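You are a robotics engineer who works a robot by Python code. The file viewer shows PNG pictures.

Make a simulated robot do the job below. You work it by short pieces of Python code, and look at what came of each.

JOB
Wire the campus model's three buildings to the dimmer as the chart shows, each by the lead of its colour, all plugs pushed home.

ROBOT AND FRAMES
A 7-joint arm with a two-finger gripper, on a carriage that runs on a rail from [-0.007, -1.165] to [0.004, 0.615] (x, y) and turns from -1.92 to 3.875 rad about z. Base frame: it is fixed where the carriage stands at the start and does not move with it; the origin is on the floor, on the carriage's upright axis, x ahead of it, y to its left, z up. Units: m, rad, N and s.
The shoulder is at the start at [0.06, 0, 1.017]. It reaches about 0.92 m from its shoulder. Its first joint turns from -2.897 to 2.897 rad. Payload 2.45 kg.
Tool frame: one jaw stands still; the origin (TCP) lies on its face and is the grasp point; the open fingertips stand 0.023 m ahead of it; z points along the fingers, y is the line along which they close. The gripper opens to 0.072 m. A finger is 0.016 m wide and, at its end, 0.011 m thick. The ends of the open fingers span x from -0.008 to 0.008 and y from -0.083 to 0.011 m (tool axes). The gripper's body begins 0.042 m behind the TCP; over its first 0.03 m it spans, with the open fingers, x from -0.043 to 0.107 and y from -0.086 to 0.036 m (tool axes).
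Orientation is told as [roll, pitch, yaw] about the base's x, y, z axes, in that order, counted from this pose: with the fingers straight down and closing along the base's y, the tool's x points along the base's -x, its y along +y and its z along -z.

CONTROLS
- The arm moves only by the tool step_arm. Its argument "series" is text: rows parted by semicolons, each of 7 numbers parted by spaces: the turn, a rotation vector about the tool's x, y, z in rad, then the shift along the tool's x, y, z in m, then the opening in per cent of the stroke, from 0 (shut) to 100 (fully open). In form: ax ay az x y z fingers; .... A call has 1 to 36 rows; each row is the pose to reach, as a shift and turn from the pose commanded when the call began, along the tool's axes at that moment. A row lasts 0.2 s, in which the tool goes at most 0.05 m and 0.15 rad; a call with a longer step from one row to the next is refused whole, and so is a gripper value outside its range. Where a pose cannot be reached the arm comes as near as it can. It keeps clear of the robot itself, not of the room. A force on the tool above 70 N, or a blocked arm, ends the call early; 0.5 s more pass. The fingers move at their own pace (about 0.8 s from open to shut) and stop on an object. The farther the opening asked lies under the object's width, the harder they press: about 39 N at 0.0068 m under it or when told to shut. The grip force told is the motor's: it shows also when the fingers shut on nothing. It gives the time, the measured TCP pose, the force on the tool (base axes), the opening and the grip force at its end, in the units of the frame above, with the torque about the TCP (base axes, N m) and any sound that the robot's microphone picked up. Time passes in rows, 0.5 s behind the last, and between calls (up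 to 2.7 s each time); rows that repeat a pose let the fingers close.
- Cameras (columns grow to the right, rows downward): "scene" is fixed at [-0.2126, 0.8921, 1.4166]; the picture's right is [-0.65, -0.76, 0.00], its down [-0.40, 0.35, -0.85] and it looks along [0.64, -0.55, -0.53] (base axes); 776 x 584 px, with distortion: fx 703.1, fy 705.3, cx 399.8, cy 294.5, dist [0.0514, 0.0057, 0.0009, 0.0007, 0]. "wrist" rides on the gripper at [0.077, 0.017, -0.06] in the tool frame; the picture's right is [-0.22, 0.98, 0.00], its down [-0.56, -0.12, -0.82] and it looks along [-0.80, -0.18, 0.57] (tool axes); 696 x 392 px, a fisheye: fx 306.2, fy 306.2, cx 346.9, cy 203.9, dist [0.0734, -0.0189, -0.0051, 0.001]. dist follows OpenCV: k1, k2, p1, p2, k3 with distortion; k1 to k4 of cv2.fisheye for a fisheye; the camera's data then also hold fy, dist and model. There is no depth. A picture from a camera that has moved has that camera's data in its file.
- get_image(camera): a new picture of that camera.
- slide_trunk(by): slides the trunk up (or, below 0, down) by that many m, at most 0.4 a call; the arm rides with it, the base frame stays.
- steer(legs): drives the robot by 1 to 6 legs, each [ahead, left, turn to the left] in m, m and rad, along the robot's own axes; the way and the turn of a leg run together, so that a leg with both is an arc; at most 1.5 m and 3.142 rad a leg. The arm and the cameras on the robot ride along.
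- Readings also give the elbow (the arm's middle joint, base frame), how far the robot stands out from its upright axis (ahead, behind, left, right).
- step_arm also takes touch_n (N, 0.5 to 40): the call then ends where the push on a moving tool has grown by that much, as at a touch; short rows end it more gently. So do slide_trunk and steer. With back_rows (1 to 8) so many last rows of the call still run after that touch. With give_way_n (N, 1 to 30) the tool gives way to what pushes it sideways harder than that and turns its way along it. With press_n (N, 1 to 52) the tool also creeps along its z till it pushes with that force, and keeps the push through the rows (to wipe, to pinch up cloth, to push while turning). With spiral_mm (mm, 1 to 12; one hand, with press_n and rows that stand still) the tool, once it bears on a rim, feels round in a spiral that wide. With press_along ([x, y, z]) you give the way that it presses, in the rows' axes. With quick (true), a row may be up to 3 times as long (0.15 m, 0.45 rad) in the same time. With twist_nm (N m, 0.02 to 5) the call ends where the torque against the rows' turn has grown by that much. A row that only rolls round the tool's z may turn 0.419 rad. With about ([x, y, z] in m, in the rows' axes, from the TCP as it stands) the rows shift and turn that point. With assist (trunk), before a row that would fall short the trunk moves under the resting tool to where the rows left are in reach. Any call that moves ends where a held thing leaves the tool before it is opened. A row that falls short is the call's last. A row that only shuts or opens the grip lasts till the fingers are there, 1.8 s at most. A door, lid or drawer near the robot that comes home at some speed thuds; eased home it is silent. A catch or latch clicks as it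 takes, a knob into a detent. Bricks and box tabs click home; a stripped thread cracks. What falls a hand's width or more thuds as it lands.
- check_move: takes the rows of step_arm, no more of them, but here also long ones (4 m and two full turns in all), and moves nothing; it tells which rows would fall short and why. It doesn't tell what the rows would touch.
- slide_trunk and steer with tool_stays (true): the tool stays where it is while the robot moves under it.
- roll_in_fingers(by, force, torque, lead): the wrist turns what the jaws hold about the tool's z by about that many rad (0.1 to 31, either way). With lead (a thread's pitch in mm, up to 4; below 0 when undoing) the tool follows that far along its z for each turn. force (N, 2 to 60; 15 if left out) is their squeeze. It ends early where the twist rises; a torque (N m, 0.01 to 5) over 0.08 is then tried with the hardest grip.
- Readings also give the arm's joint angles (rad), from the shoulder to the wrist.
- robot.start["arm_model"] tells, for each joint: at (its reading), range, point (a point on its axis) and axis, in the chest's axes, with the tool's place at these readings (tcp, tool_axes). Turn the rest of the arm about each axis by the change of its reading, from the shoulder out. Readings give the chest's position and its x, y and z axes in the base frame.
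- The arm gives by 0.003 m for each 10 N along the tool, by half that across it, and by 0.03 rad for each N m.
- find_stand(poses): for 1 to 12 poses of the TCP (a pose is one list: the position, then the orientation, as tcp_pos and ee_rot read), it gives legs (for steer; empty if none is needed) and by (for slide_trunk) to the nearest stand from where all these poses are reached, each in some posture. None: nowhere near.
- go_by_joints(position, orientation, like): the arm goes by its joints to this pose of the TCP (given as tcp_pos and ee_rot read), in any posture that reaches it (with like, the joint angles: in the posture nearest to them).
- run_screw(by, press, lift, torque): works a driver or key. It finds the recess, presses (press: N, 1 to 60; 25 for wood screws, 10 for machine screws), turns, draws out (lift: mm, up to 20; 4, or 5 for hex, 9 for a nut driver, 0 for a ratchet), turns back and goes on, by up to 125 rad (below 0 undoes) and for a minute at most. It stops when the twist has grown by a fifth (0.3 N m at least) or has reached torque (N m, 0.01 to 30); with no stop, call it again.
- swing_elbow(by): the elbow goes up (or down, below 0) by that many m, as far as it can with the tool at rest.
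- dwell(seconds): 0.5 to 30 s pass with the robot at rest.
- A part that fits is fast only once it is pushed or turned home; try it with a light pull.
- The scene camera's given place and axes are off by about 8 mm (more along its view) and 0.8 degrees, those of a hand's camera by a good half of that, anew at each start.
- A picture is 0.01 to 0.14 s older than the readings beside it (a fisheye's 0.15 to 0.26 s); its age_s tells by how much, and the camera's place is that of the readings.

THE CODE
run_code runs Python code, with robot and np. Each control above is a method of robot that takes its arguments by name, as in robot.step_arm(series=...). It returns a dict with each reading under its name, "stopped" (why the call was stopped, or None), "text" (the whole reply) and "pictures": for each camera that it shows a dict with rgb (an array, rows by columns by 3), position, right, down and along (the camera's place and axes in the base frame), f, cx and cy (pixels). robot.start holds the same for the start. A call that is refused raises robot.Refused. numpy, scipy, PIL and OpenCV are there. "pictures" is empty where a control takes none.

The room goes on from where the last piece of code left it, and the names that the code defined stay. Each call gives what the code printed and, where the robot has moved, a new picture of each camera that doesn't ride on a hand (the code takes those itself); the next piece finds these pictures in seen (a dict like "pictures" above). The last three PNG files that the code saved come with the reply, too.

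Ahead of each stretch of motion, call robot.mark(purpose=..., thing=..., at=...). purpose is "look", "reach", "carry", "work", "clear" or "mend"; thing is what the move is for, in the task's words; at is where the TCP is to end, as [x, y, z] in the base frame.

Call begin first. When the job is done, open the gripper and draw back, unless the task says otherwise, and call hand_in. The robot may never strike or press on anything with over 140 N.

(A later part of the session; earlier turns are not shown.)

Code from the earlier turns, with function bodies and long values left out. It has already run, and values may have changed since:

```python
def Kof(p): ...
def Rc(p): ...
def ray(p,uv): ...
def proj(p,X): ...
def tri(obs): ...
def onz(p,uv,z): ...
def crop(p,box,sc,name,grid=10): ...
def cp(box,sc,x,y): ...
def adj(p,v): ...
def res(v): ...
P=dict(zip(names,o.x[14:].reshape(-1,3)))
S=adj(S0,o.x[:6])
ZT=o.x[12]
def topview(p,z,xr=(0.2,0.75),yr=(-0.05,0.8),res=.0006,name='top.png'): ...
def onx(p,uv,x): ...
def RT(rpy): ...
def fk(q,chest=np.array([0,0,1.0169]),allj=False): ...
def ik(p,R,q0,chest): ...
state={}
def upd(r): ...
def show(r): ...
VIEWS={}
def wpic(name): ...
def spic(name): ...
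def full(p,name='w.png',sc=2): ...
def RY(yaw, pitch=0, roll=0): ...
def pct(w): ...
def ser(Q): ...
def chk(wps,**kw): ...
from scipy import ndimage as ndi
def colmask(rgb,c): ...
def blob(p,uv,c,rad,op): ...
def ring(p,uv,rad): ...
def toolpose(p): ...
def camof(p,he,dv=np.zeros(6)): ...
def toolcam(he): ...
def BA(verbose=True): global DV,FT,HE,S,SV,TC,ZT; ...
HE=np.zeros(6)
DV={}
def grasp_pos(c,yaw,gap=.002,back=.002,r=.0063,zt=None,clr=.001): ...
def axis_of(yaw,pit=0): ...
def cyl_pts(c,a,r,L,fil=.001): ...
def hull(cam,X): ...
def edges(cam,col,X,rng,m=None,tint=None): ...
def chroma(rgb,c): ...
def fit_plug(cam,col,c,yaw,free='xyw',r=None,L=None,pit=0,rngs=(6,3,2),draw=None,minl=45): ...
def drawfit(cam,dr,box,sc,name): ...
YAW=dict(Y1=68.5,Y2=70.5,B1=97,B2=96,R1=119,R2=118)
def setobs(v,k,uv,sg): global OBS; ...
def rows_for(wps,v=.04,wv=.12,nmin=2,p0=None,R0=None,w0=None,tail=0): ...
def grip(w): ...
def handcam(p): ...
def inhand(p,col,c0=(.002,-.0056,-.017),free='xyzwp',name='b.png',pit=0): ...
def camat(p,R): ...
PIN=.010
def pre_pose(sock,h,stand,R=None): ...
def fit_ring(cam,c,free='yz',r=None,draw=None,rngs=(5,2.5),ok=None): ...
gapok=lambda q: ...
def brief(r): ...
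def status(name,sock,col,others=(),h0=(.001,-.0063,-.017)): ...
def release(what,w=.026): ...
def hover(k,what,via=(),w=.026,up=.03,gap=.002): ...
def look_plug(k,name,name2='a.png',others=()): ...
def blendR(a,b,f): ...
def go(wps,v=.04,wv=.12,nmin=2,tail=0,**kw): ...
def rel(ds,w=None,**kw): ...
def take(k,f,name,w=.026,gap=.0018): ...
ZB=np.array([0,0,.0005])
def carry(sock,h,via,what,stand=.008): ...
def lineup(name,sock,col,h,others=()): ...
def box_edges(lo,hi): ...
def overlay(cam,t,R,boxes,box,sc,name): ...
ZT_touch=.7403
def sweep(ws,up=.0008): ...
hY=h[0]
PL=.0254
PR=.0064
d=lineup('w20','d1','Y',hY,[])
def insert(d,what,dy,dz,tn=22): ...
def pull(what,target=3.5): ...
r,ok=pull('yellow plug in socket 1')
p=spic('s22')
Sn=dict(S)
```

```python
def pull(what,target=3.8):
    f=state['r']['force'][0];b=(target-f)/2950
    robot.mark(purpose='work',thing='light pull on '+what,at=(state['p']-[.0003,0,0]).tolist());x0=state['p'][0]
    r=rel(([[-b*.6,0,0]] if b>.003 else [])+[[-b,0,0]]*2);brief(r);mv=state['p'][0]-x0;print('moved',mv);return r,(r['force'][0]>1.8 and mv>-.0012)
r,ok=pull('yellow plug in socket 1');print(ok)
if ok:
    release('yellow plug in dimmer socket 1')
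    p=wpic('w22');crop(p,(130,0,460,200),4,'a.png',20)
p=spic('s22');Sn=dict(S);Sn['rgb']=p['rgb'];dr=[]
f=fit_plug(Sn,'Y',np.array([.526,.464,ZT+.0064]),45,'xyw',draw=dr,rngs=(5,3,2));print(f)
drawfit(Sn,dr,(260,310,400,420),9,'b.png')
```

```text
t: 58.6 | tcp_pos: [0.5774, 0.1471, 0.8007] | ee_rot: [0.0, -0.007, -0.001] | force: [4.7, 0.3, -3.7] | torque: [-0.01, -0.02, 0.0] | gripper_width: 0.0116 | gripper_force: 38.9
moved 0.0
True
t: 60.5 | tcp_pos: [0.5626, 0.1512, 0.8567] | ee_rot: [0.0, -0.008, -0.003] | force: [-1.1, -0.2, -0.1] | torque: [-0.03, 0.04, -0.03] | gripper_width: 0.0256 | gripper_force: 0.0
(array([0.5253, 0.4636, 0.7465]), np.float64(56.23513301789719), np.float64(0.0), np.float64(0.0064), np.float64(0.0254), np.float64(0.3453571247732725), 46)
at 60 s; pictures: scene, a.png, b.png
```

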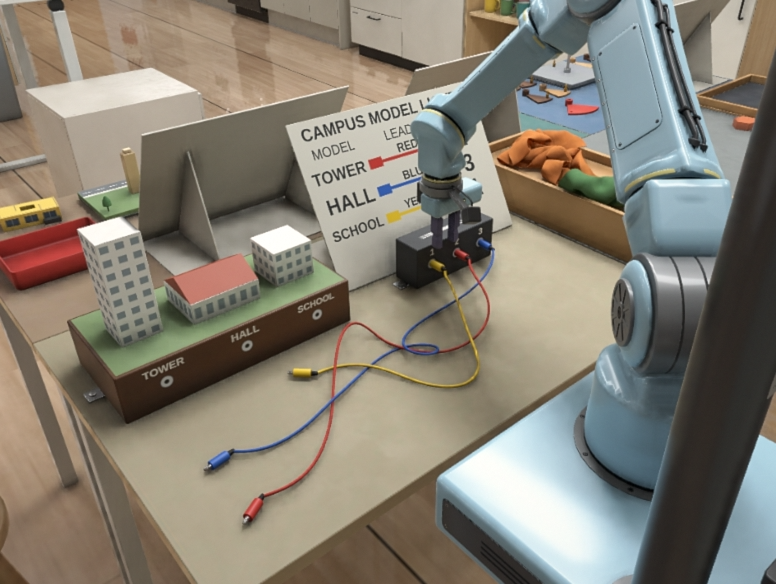

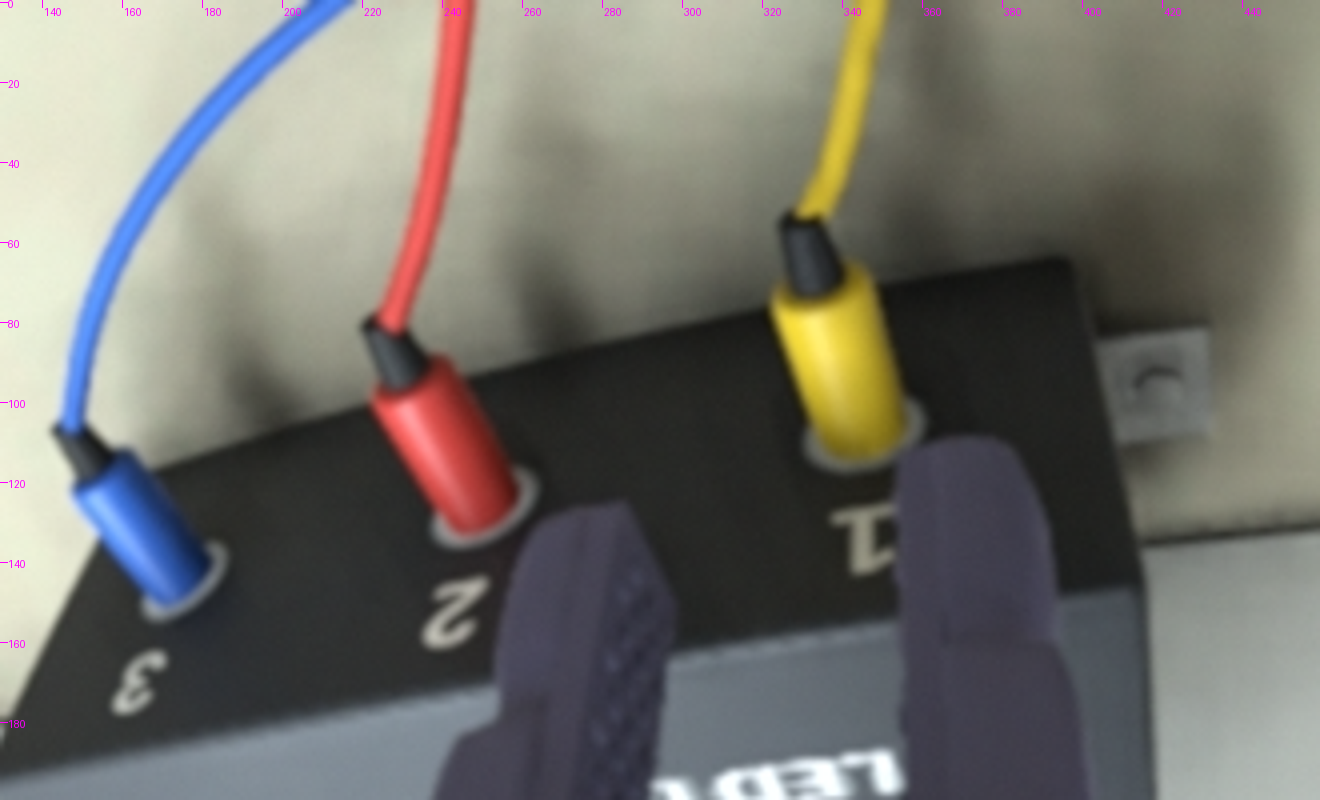

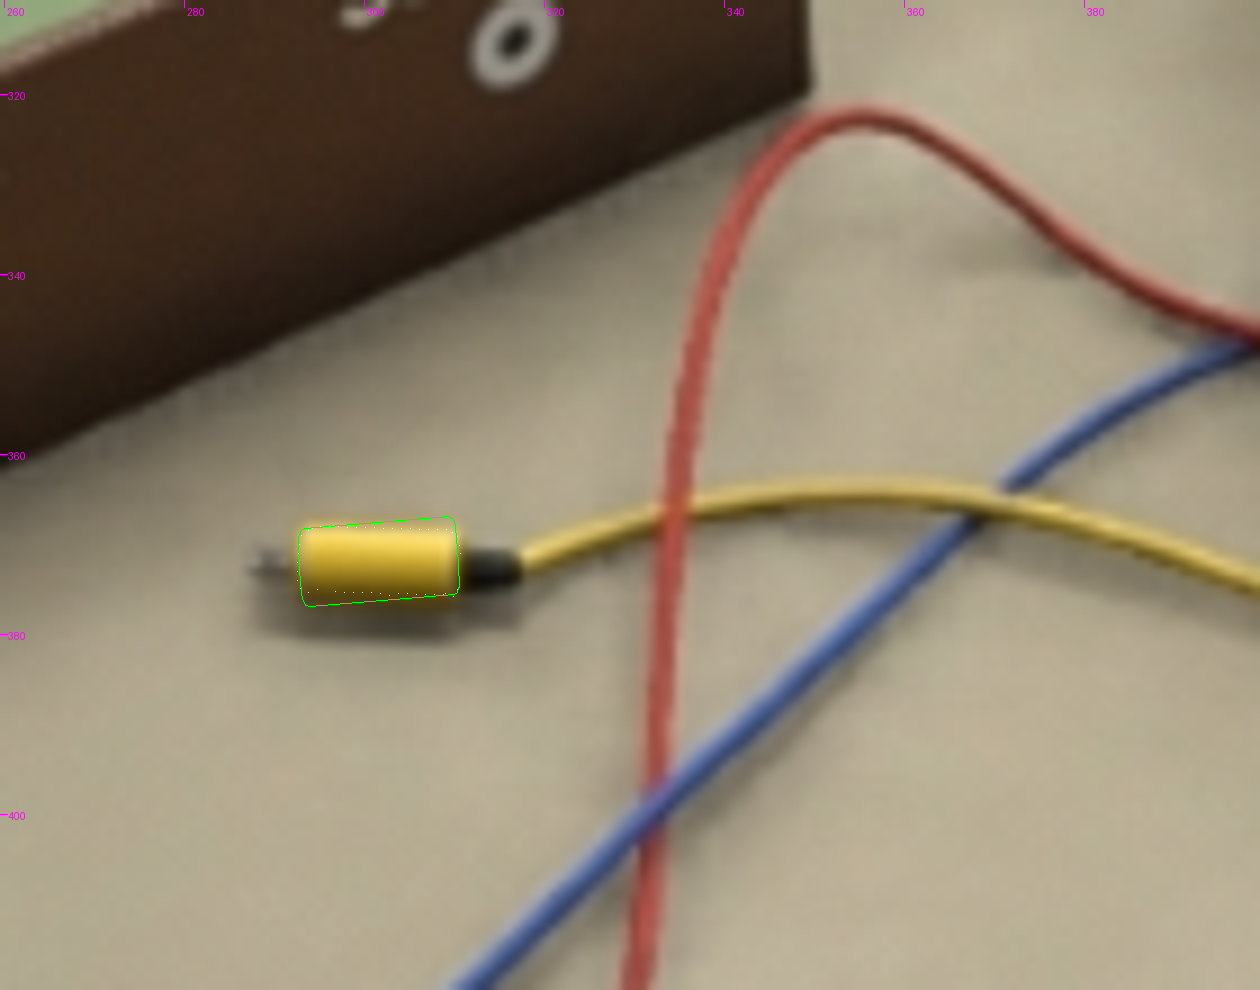

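```python
P['Y1b']=f[0].copy();YAW['Y1b']=49.
WY=.030;GAPY=.012
g=grasp_pos(P['Y1b'],49,gap=GAPY,r=PR);print(g,'housing corner x',(g+RY(49)@[-.019,-.079,0])[0])
hover('Y1b',"yellow lead's second plug",via=[([.525,.33,.862],RY(28),WY)],w=WY,gap=GAPY,up=.034)
f=look_plug('Y1b','w23');full(VIEWS['w23'])
```

```text
[0.5101 0.4741 0.7641] housing corner x 0.5821705230635394
rows 11 err [-0.0005 -0.0004 -0.0014] [-0.0015  0.0013  0.0018] stopped None
t: 62.9 | tcp_pos: [0.5096, 0.4737, 0.7967] | ee_rot: [0.0, 0.002, 0.857] | force: [-0.1, 0.6, 0.3] | torque: [0.01, 0.0, 0.01] | gripper_width: 0.0297 | gripper_force: 0.0
Y1b [0.5243 0.464  0.7464] [-0.001   0.0004 -0.0001] [ 46.2814   0.       0.0064   0.0254   0.2623 134.    ]
at 63 s; pictures: scene, a.png, w.png
```

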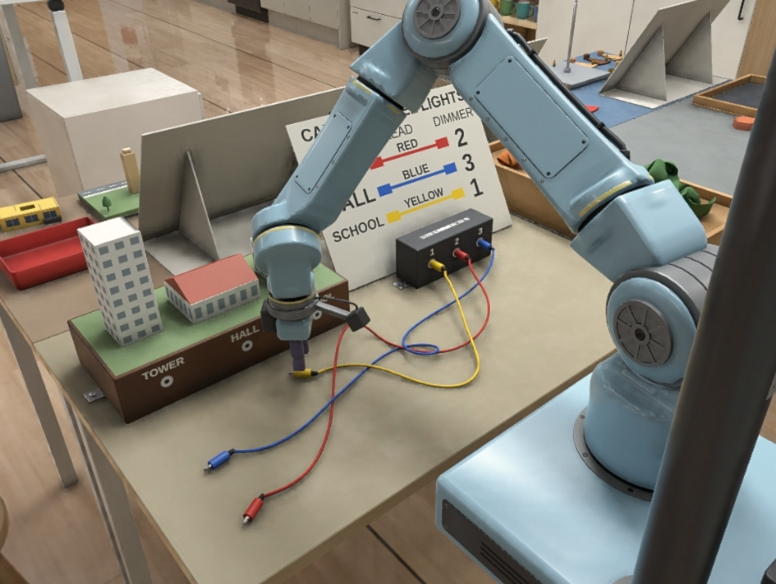

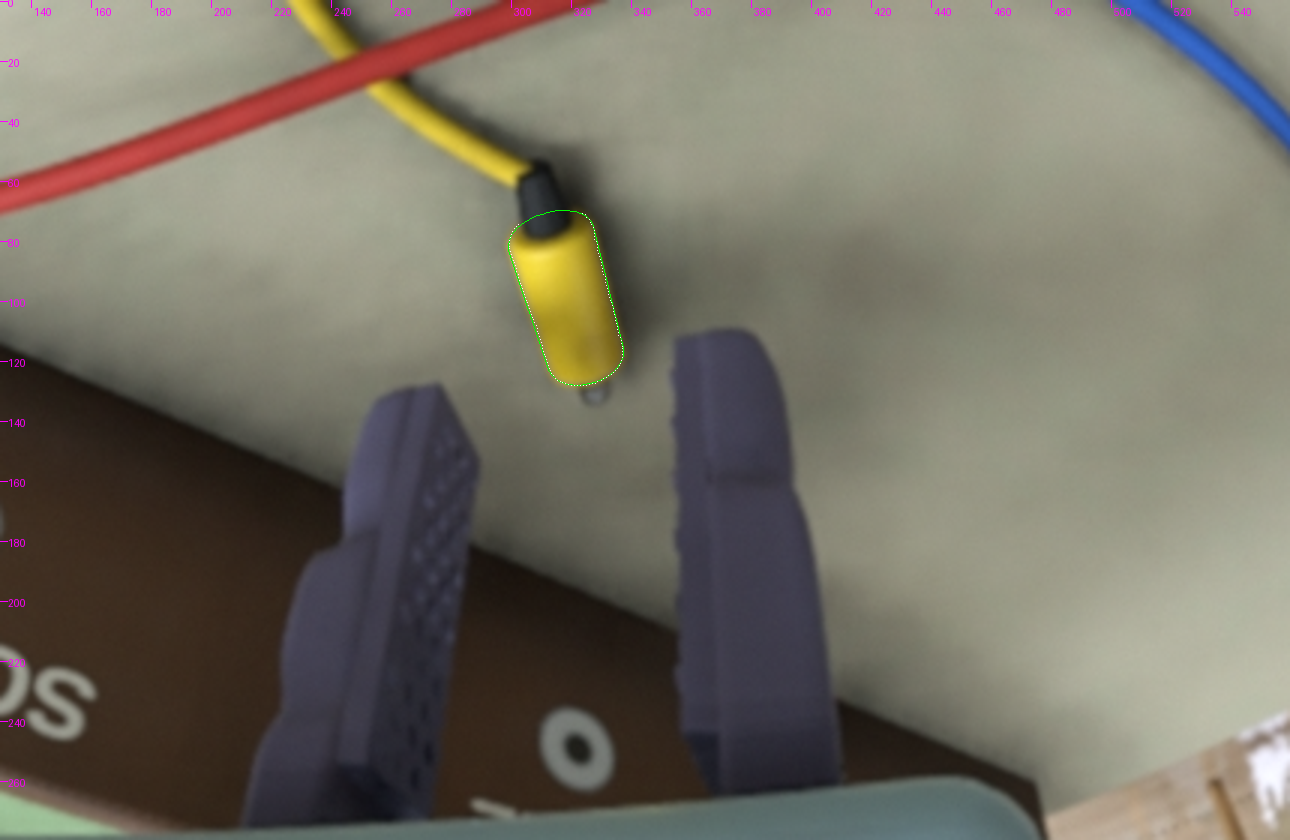

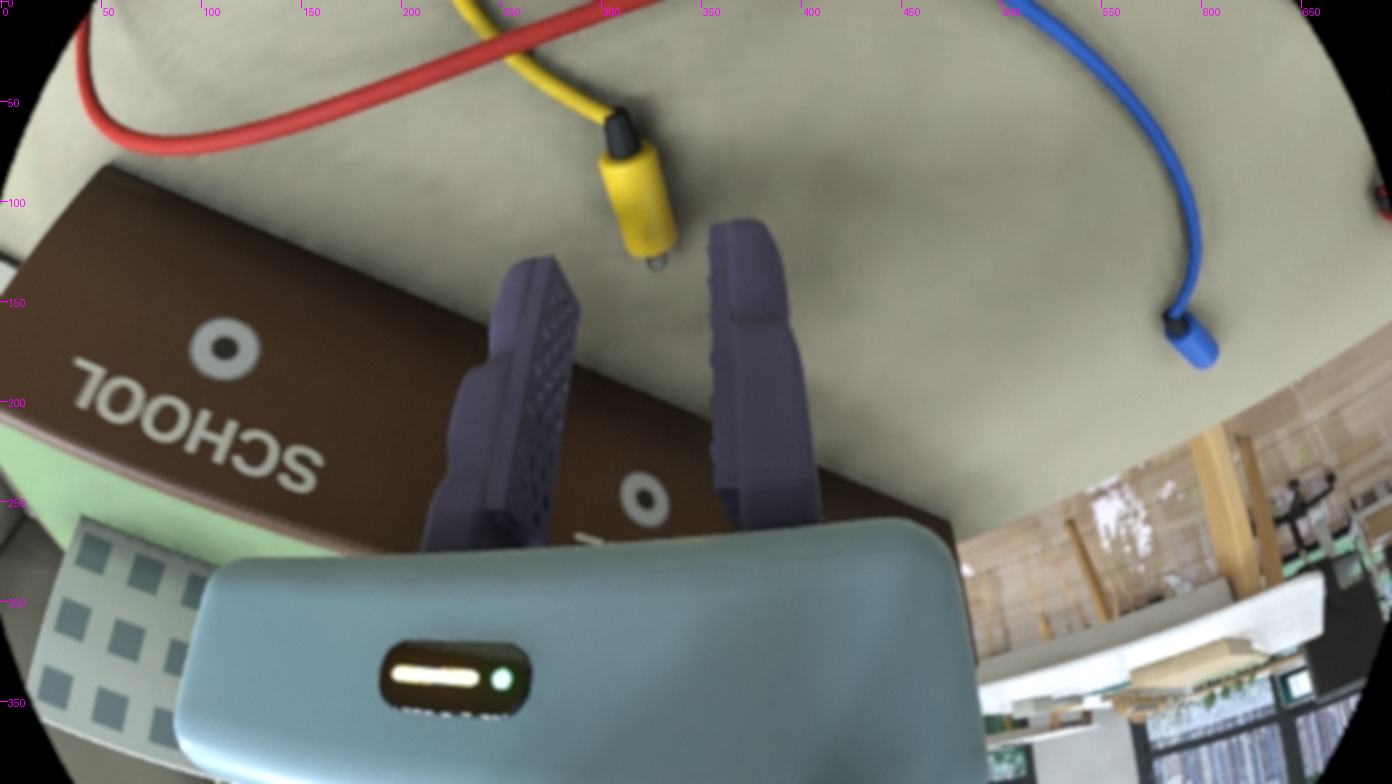

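```python
C=camof(VIEWS['w23'],HE)
for k in('hall','school'):
    q=fit_ring(C,P[k],'yzr');print(k,q[0]-P[k],q[1:]);setobs('w23',k,proj(C,q[0]),.3)
BA(False)
C=camof(VIEWS['w23'],HE,DV['w23']);m=ndi.gaussian_filter(chroma(C['rgb'],'R'),1.5)
b=(260,310)
for q in [(665,650),(676,510),(690,370),(722,235),(790,135),(860,115),(950,145),(1090,260)]:
    uv=cp(b,9,*q);zs=np.arange(.74,.80,.0005);X=np.array([onz(S,uv,z) for z in zs]);u=proj(C,X)
    v=ndi.map_coordinates(m,u[:,::-1].T,order=1);i=np.argmax(v);print(X[i],v[i].round())
```

```text
hall [ 0.      0.0003 -0.0006] (np.float64(0.008803160439159928), np.float64(0.048119668246694336), 90)
school [ 0.      0.0007 -0.0005] (np.float64(0.008723703755348453), np.float64(0.07700466468678274), 90)
cost 32.928161741580965 HE [ 0.0005 -0.0042 -0.0062 -0.0003 -0.0067 -0.0035] sd [0.0004 0.0004 0.0007 0.0012 0.0014 0.0014] SV [ 0.0174 -0.0113 -0.0098  0.0123  0.0029  0.0046] ZT 0.7399464240827113 0.0008528026978493921 FT [-0.0003 -0.0007  0.0001]
B1 [0.4479 0.6412 0.7464] [0.0005 0.0005 0.0009]
B2 [0.4088 0.6371 0.7464] [0.0005 0.0005 0.0009]
R1 [0.3512 0.6482 0.7463] [0.0004 0.0005 0.0008]
R2 [0.3167 0.6285 0.7464] [0.0004 0.0004 0.0008]
Y1 [0.5724 0.5859 0.7463] [0.0009 0.0006 0.001 ]
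Y2 [0.5365 0.5989 0.7458] [0.0007 0.0005 0.0009]
d1 [0.5913 0.1415 0.7808] [0.0008 0.0005 0.001 ]
d2 [0.5911 0.0812 0.7808] [0.0008 0.0004 0.001 ]
d3 [0.5908 0.0209 0.7807] [0.001  0.0005 0.001 ]
hall [0.5933 0.512  0.7812] [0.0008 0.0005 0.0009]
school [0.5924 0.3872 0.7812] [0.0009 0.0006 0.0009]
tower [0.5941 0.637  0.7813] [0.0008 0.0006 0.0009]
[0.4824 0.4372 0.74  ] 0.0
[0.4849 0.4315 0.7645] 111.0
[0.5092 0.4107 0.7685] 118.0
[0.5633 0.3658 0.745 ] 123.0
[0.5156 0.3833 0.8   ] 127.0
[0.5429 0.3491 0.774 ] 117.0
[0.5641 0.314  0.74  ] 87.0
[0.5199 0.317  0.74  ] 0.0
at 63 s; pictures: none, as the robot has not moved
```

```python
f=look_plug('Y1b','w23');VIEWS['w23'].pop('tp',None)
g=grasp_pos(f[0],f[1],gap=.0115,r=PR,zt=ZT_touch,clr=.0011,back=.0028);print(g,'housing corner x',(g+RY(f[1])@[-.019,-.079,0])[0])
r=go([(g,RY(f[1]),WY)],v=.012,touch_n=4);brief(r)
r=sweep((.021,.011,0,0),up=(.0008 if r['stopped'] else 0)) if state['p'][2]<.766 else None
p=wpic('w24');C=camof(p,HE);zz=ZT_touch+.0063-C['t'][2];print(zz);h=inhand(p,'Y',c0=(.001,-.0063,zz),free='xywrl');full(p)
```

```text
Y1b [0.5244 0.4641 0.7462] [-0.0009  0.0005 -0.0002] [ 46.4028   0.       0.0064   0.0254   0.2503 122.    ]
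[0.5095 0.4744 0.7644] housing corner x 0.57980865016198
rows 4 err [ 0.001  -0.      0.0002] [0.0014 0.0015 0.0031] stopped None
t: 64.6 | tcp_pos: [0.5105, 0.4744, 0.7646] | ee_rot: [0.002, 0.0, 0.813] | force: [0.4, 0.0, -0.4] | torque: [-0.03, 0.0, -0.01] | gripper_width: 0.0297 | gripper_force: 0.0
t: 66.2 | tcp_pos: [0.5105, 0.4745, 0.7647] | ee_rot: [0.002, 0.0, 0.815] | force: [-0.1, 0.1, -0.5] | mean force: [0.04, -0.12, 0.13] | torque: [0.01, -0.03, 0.03] | gripper_width: 0.0117 | gripper_force: 36.3
-0.017984112440333266
inhand xywrl [ 0.0015 -0.006  -0.018 ] [ -0.2712   0.       0.0063   0.0261   0.0853 105.    ]
at 66 s; pictures: scene, a.png, b.png, w.png
```

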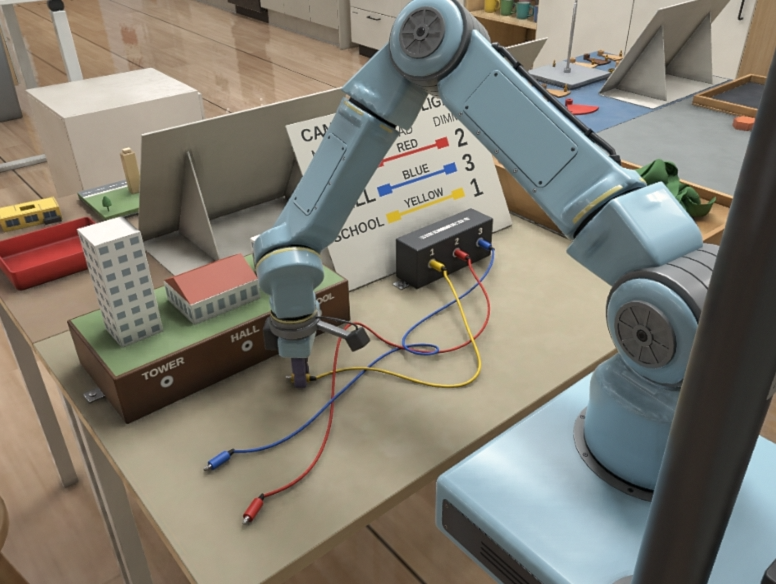

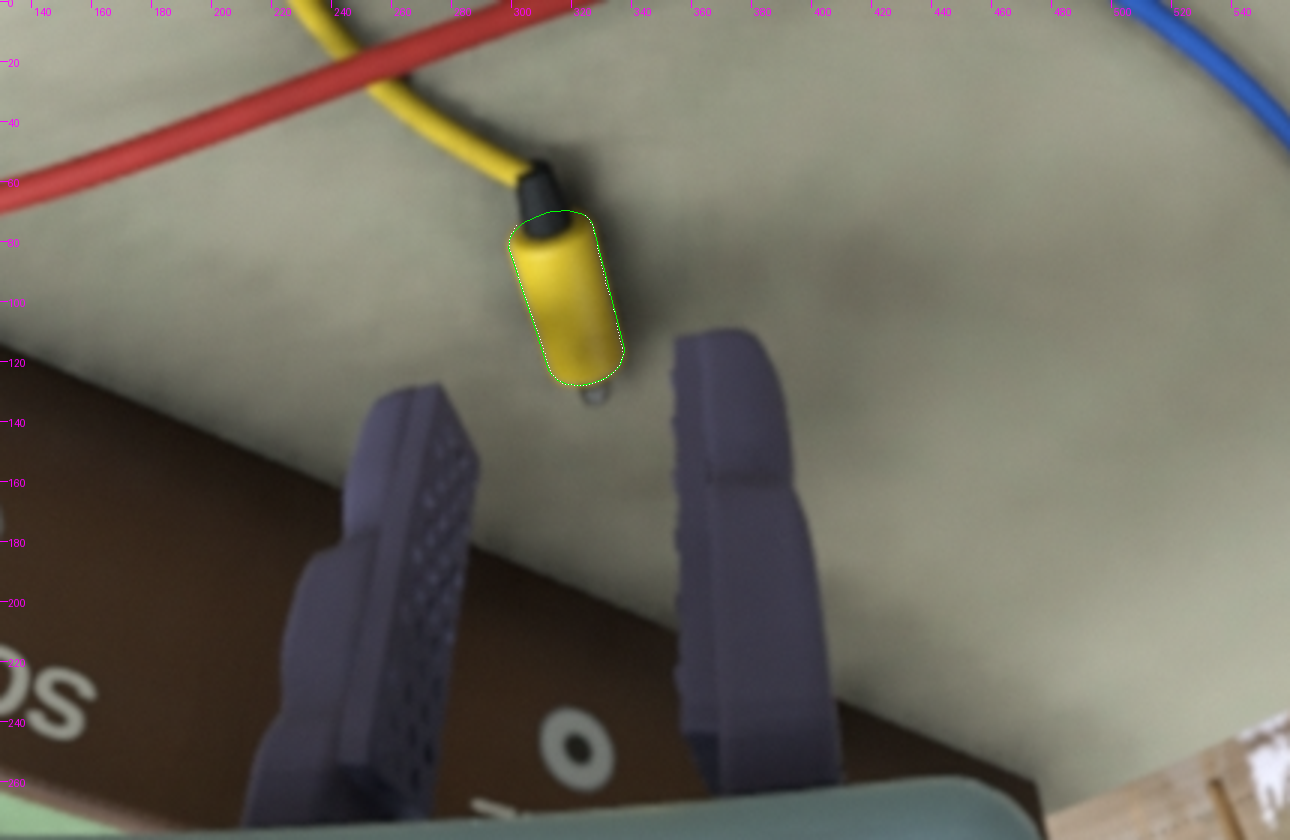

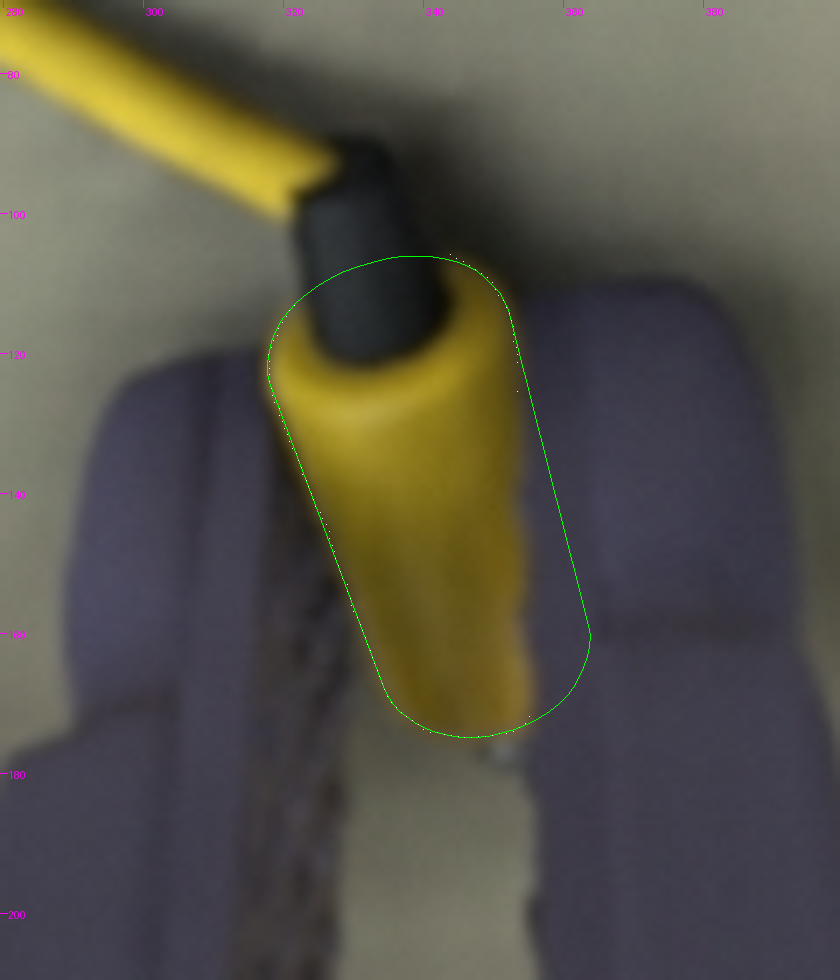

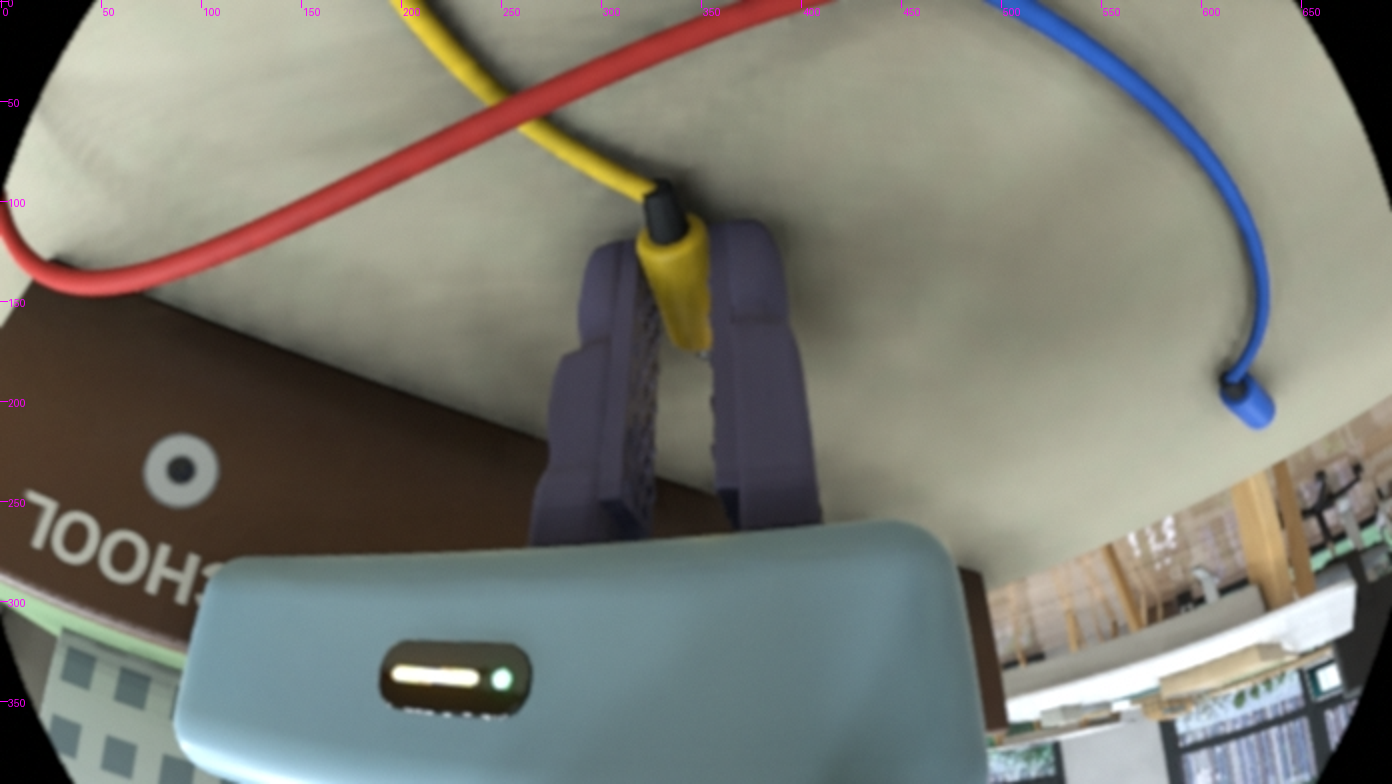

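```python
C=camof(VIEWS['w24'],HE);q=fit_ring(C,P['school'],'yzr');print(q[0]-P['school'],q[1:]);setobs('w24','school',proj(C,q[0]),.3);RRM=.00875;RR=RRM
hY=h[0];p_=state['p'];t=pre_pose('school',hY,.008)+ZB;print(t)
robot.mark(purpose='carry',thing='yellow plug to the school socket',at=t.tolist())
r=go([(p_+[0,-.001,.024],RY(43),0),([.532,.438,.806],RY(17),0),([.550,.400,.803],RY(1),0),(t,RY(-.3),0)],v=.022,tail=1);brief(r)
d=lineup('w25','school','Y',hY,['hall']);full(VIEWS['w25'])
```

```text
[ 0.     -0.     -0.0001] (np.float64(0.008694342466842692), np.float64(0.06658593988495734), 90)
[0.5602 0.3931 0.7997]
rows 11 err [ 0.0003  0.0006 -0.0002] [ 0.005  -0.002   0.0012] stopped None
t: 68.7 | tcp_pos: [0.5605, 0.3937, 0.7995] | ee_rot: [0.005, -0.002, -0.004] | force: [-0.2, -0.3, 0.5] | torque: [0.01, -0.04, 0.05] | gripper_width: 0.0117 | gripper_force: 36.3
hall [ 0.     -0.0003 -0.    ] (np.float64(0.00875), np.float64(0.11277324418654765), 90)
school [ 0.     -0.0004  0.0001] (np.float64(0.00875), np.float64(0.0507420835831813), 32)
inhand [ 0.0017 -0.006  -0.018 ] [ -0.7677   0.       0.0063   0.0267   0.2796 110.    ]
socket - tip [ 0.0075 -0.0006 -0.0001]
at 69 s; pictures: scene, a.png, w.png
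```

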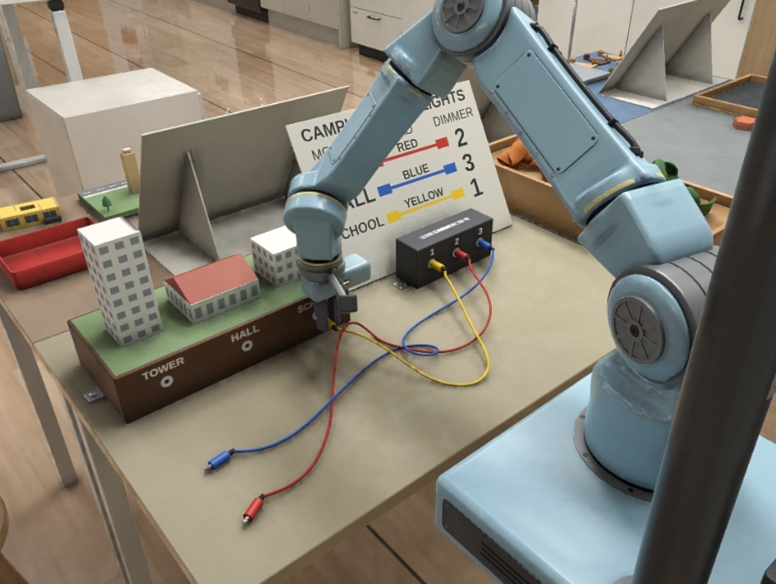

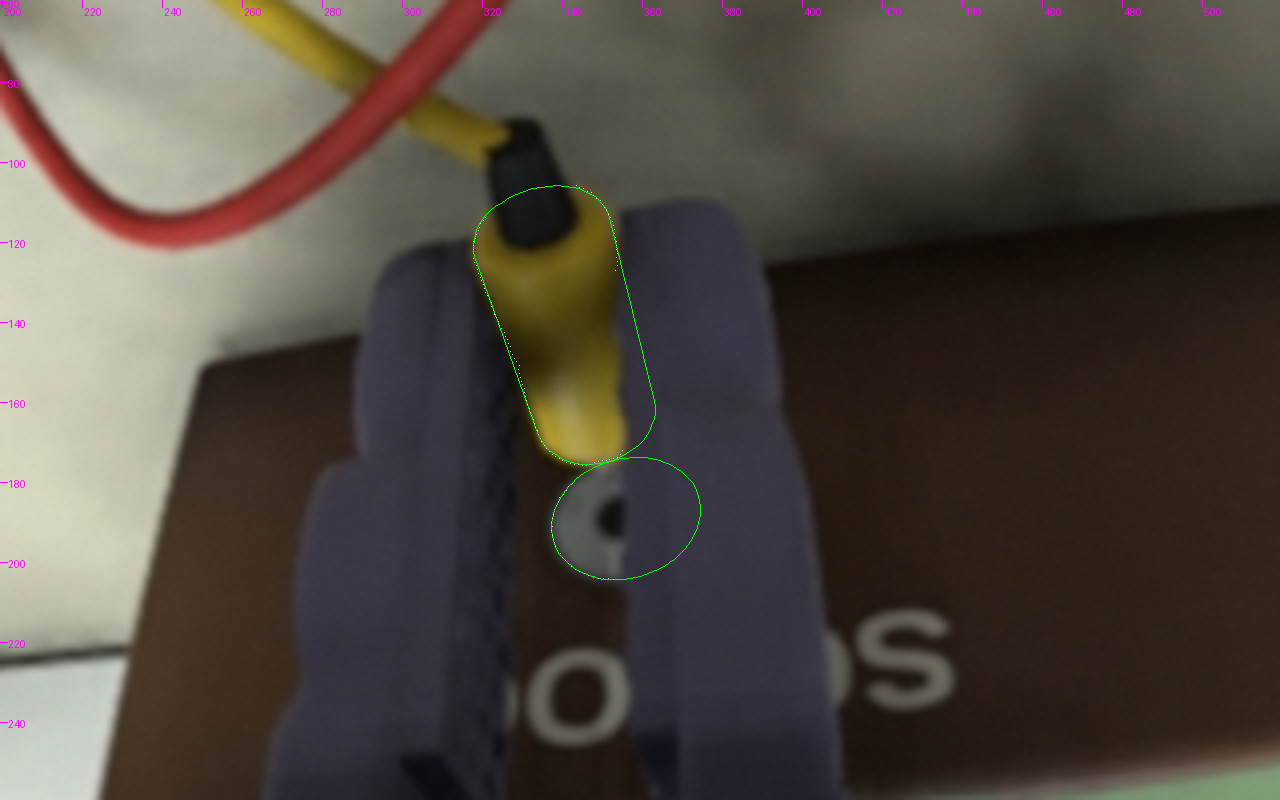

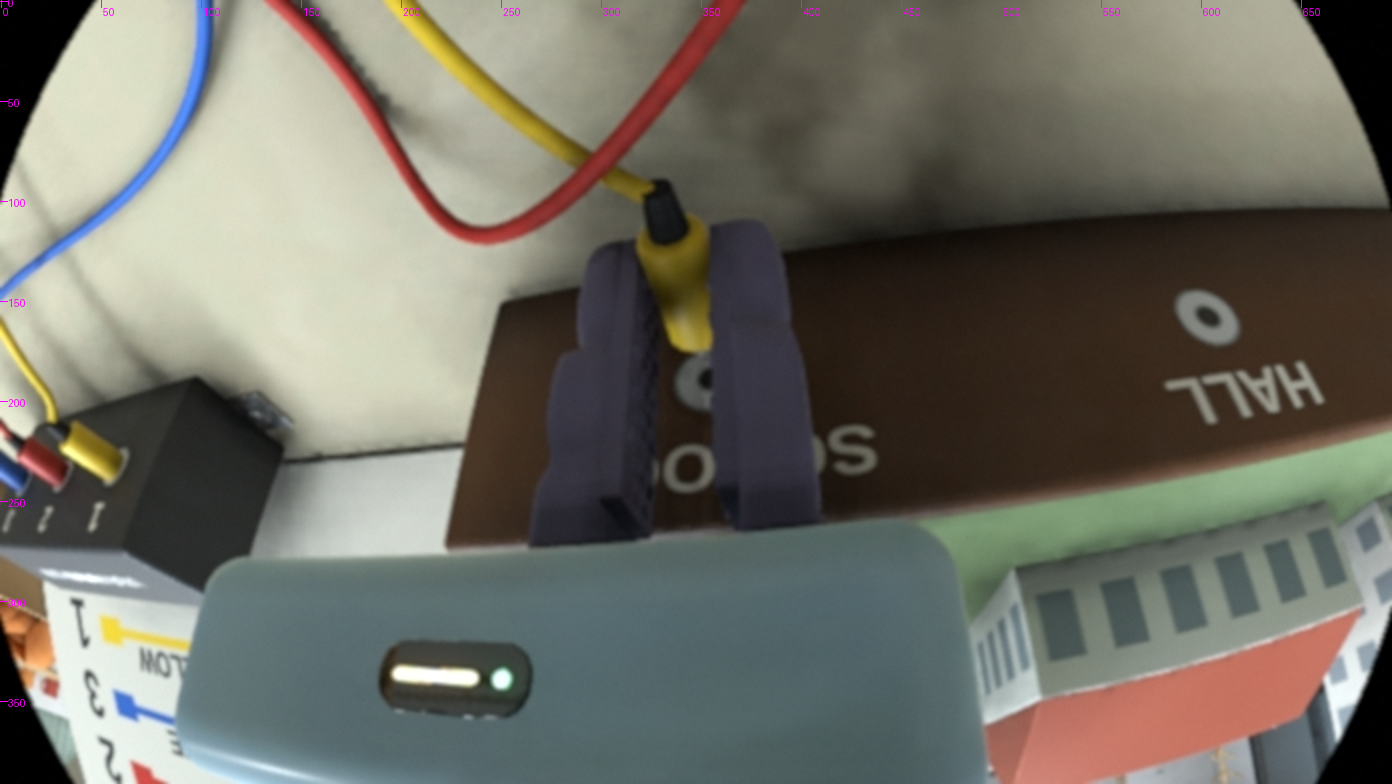

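```python
r=insert(d,'push yellow plug home in the school socket',-.0005,.0003)
ok=False
if 'snap' in r['text']:
    r,ok=pull('yellow plug in the school socket');print(ok)
p=wpic('w26');crop(p,(200,60,480,240),5,'a.png',20)
```

```text
t: 70.7 | tcp_pos: [0.5791, 0.3926, 0.801] | ee_rot: [0.003, 0.009, -0.006] | force: [-14.0, -1.1, 0.7] | torque: [-0.01, 0.21, -0.09] | gripper_width: 0.0117 | gripper_force: 35.8 | heard: snap
went [ 0.0186 -0.0011  0.0015]
t: 71.4 | tcp_pos: [0.5789, 0.3926, 0.8009] | ee_rot: [0.001, -0.002, -0.002] | force: [1.5, -1.8, -0.8] | torque: [-0.02, 0.01, -0.01] | gripper_width: 0.0117 | gripper_force: 36.7
moved -0.00019999999999997797
False
at 71 s; pictures: scene, a.png
```

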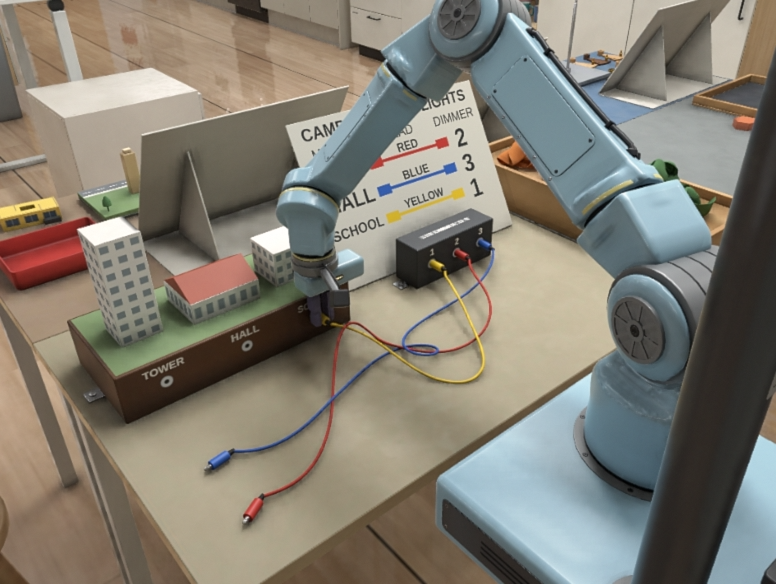

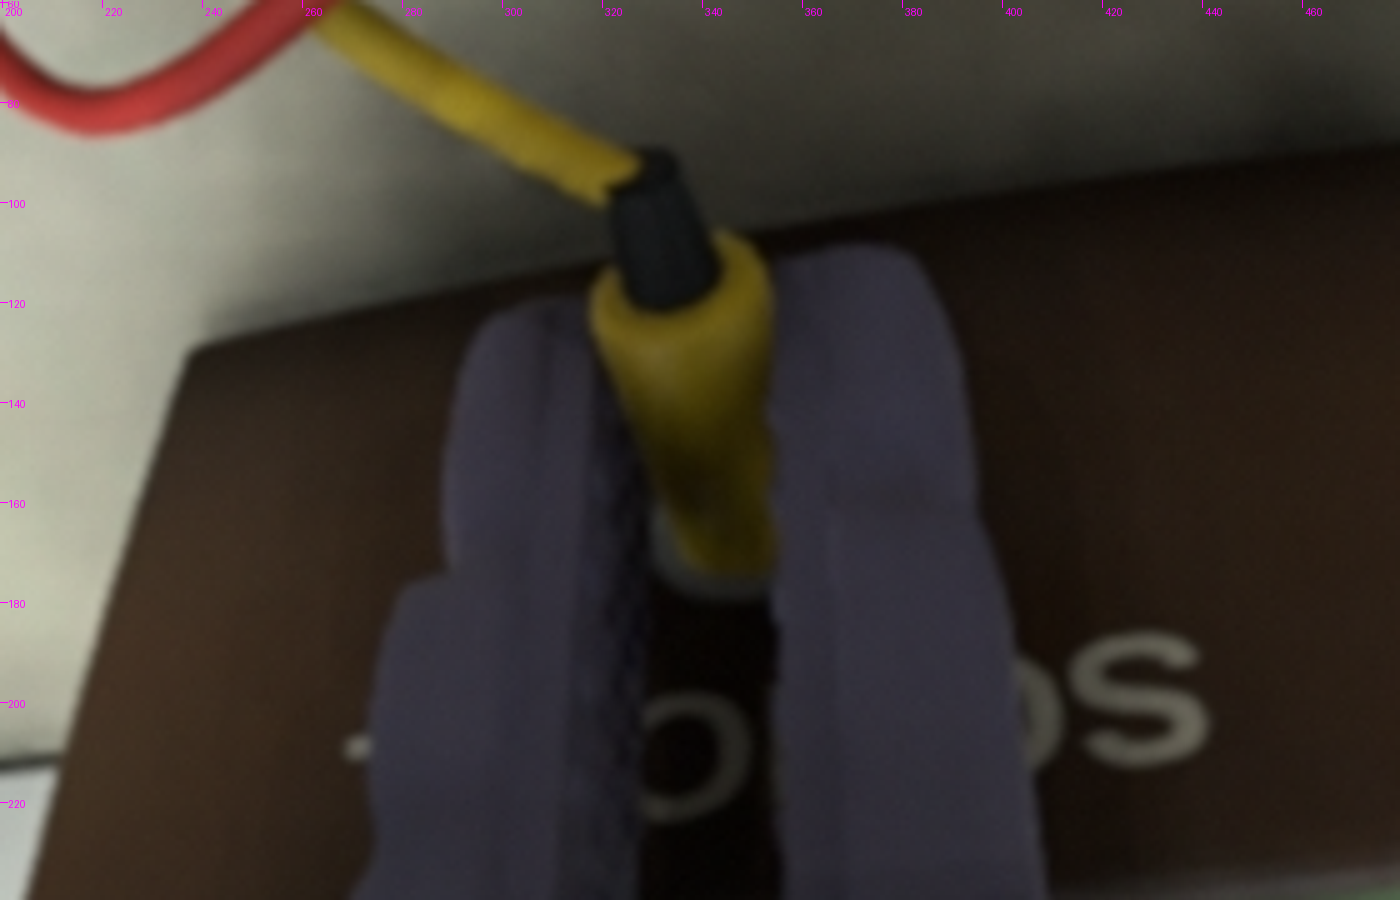

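```python
def pull(what,target=4.):
    f=state['r']['force'][0];b=(target-f)/2650
    robot.mark(purpose='work',thing='light pull on '+what,at=(state['p']-[.0003,0,0]).tolist());x0=state['p'][0]
    r=rel(([[-b*.6,0,0]] if b>.003 else [])+[[-b,0,0]]*2);brief(r);mv=state['p'][0]-x0;print('moved',mv);return r,(r['force'][0]>1.8 and mv>-.0012)
r,ok=pull('yellow plug in the school socket');print(ok)
if ok:
    release('yellow plug in the school socket')
    p=wpic('w27');crop(p,(180,0,510,200),4,'a.png',20)
p=spic('s27');Sn=dict(S);Sn['rgb']=p['rgb'];topview(Sn,ZT+.005,xr=(.2,.66),yr=(-.05,.75))
```

```text
t: 71.9 | tcp_pos: [0.5788, 0.3925, 0.8008] | ee_rot: [0.002, -0.006, -0.002] | force: [4.0, -0.9, 0.0] | torque: [0.02, -0.07, 0.0] | gripper_width: 0.0117 | gripper_force: 37.2
moved -9.999999999998899e-05
True
t: 73.7 | tcp_pos: [0.5634, 0.3953, 0.8564] | ee_rot: [-0.002, -0.002, -0.007] | force: [0.8, -0.1, 0.4] | torque: [0.03, -0.02, 0.0] | gripper_width: 0.0266 | gripper_force: 0.0
at 74 s; pictures: scene, a.png, top.png
```

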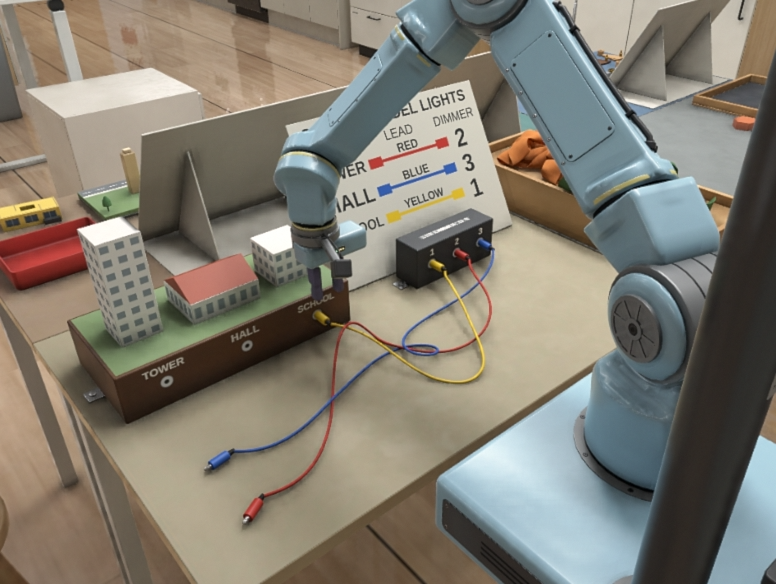

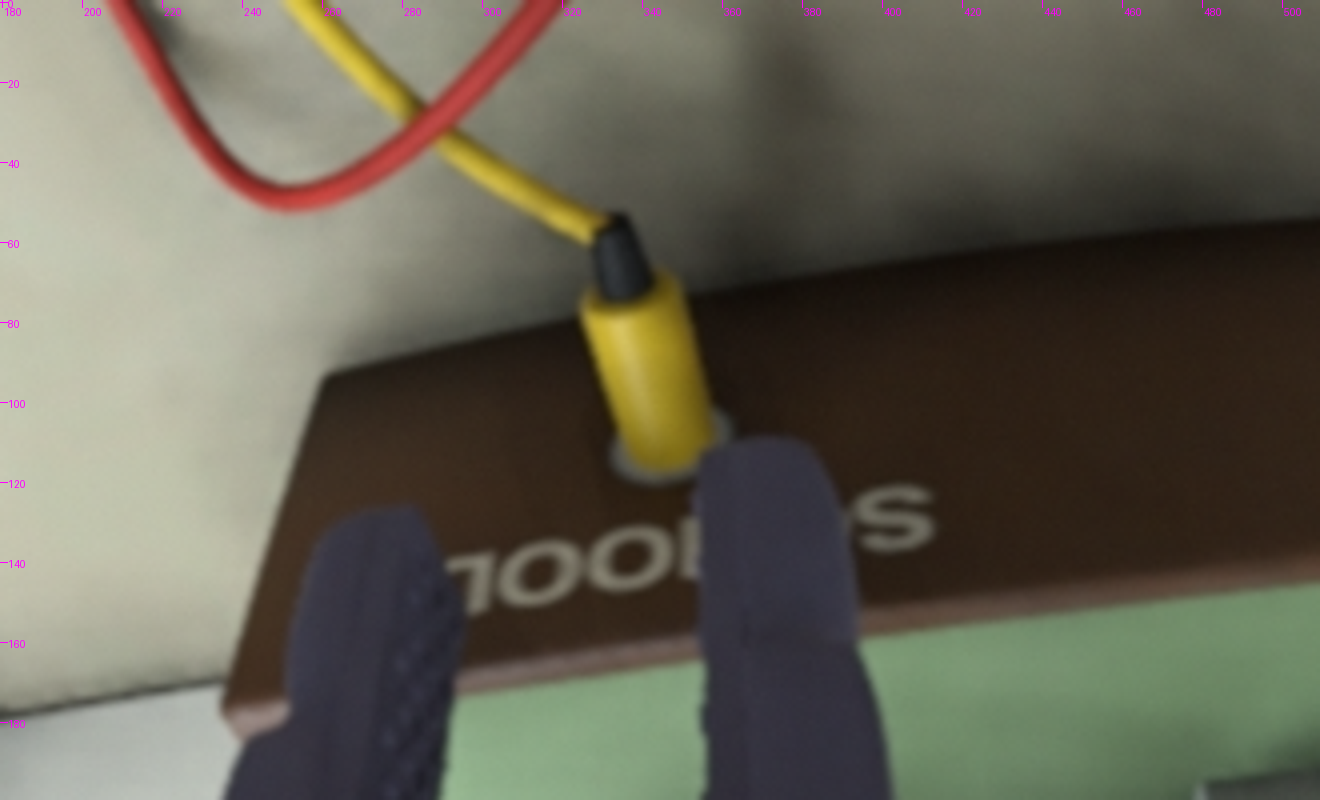

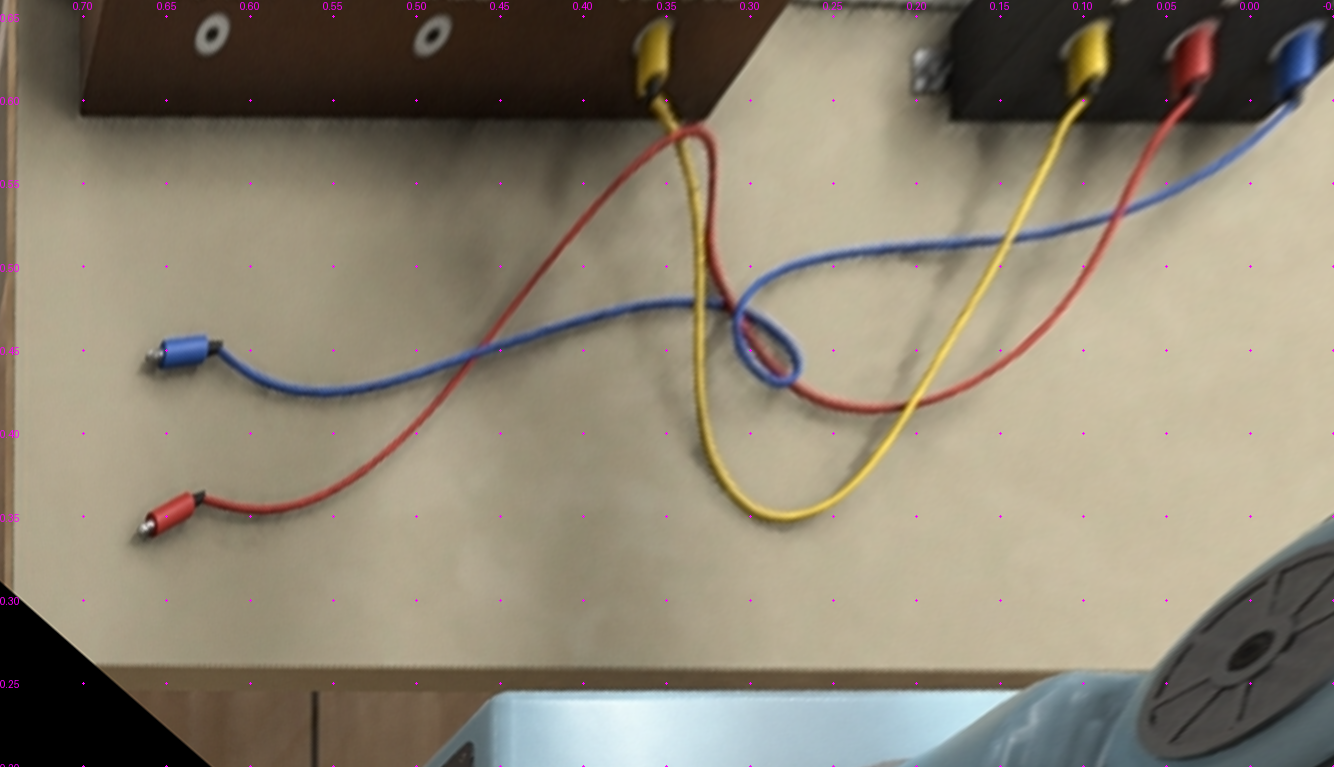

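```python
PR,PL=.0062,.0263
hover('B1',"blue lead's second plug",via=[([.49,.55,.855],RY(60),.026)],gap=.003)
f=look_plug('B1','w28');full(VIEWS['w28'])
```

```text
rows 16 err [ 0.0003  0.0006 -0.0021] [-0.0022  0.0018 -0.0018] stopped None
t: 77.2 | tcp_pos: [0.4393, 0.6389, 0.7918] | ee_rot: [0.002, 0.002, 1.662] | force: [0.3, 0.2, -0.3] | torque: [-0.03, 0.02, 0.03] | gripper_width: 0.0266 | gripper_force: 0.1
B1 [0.4479 0.6408 0.7462] [-0.0001 -0.0004 -0.0001] [ 97.5846   0.       0.0062   0.0263   0.0026 124.    ]
at 77 s; pictures: scene, a.png, w.png
```

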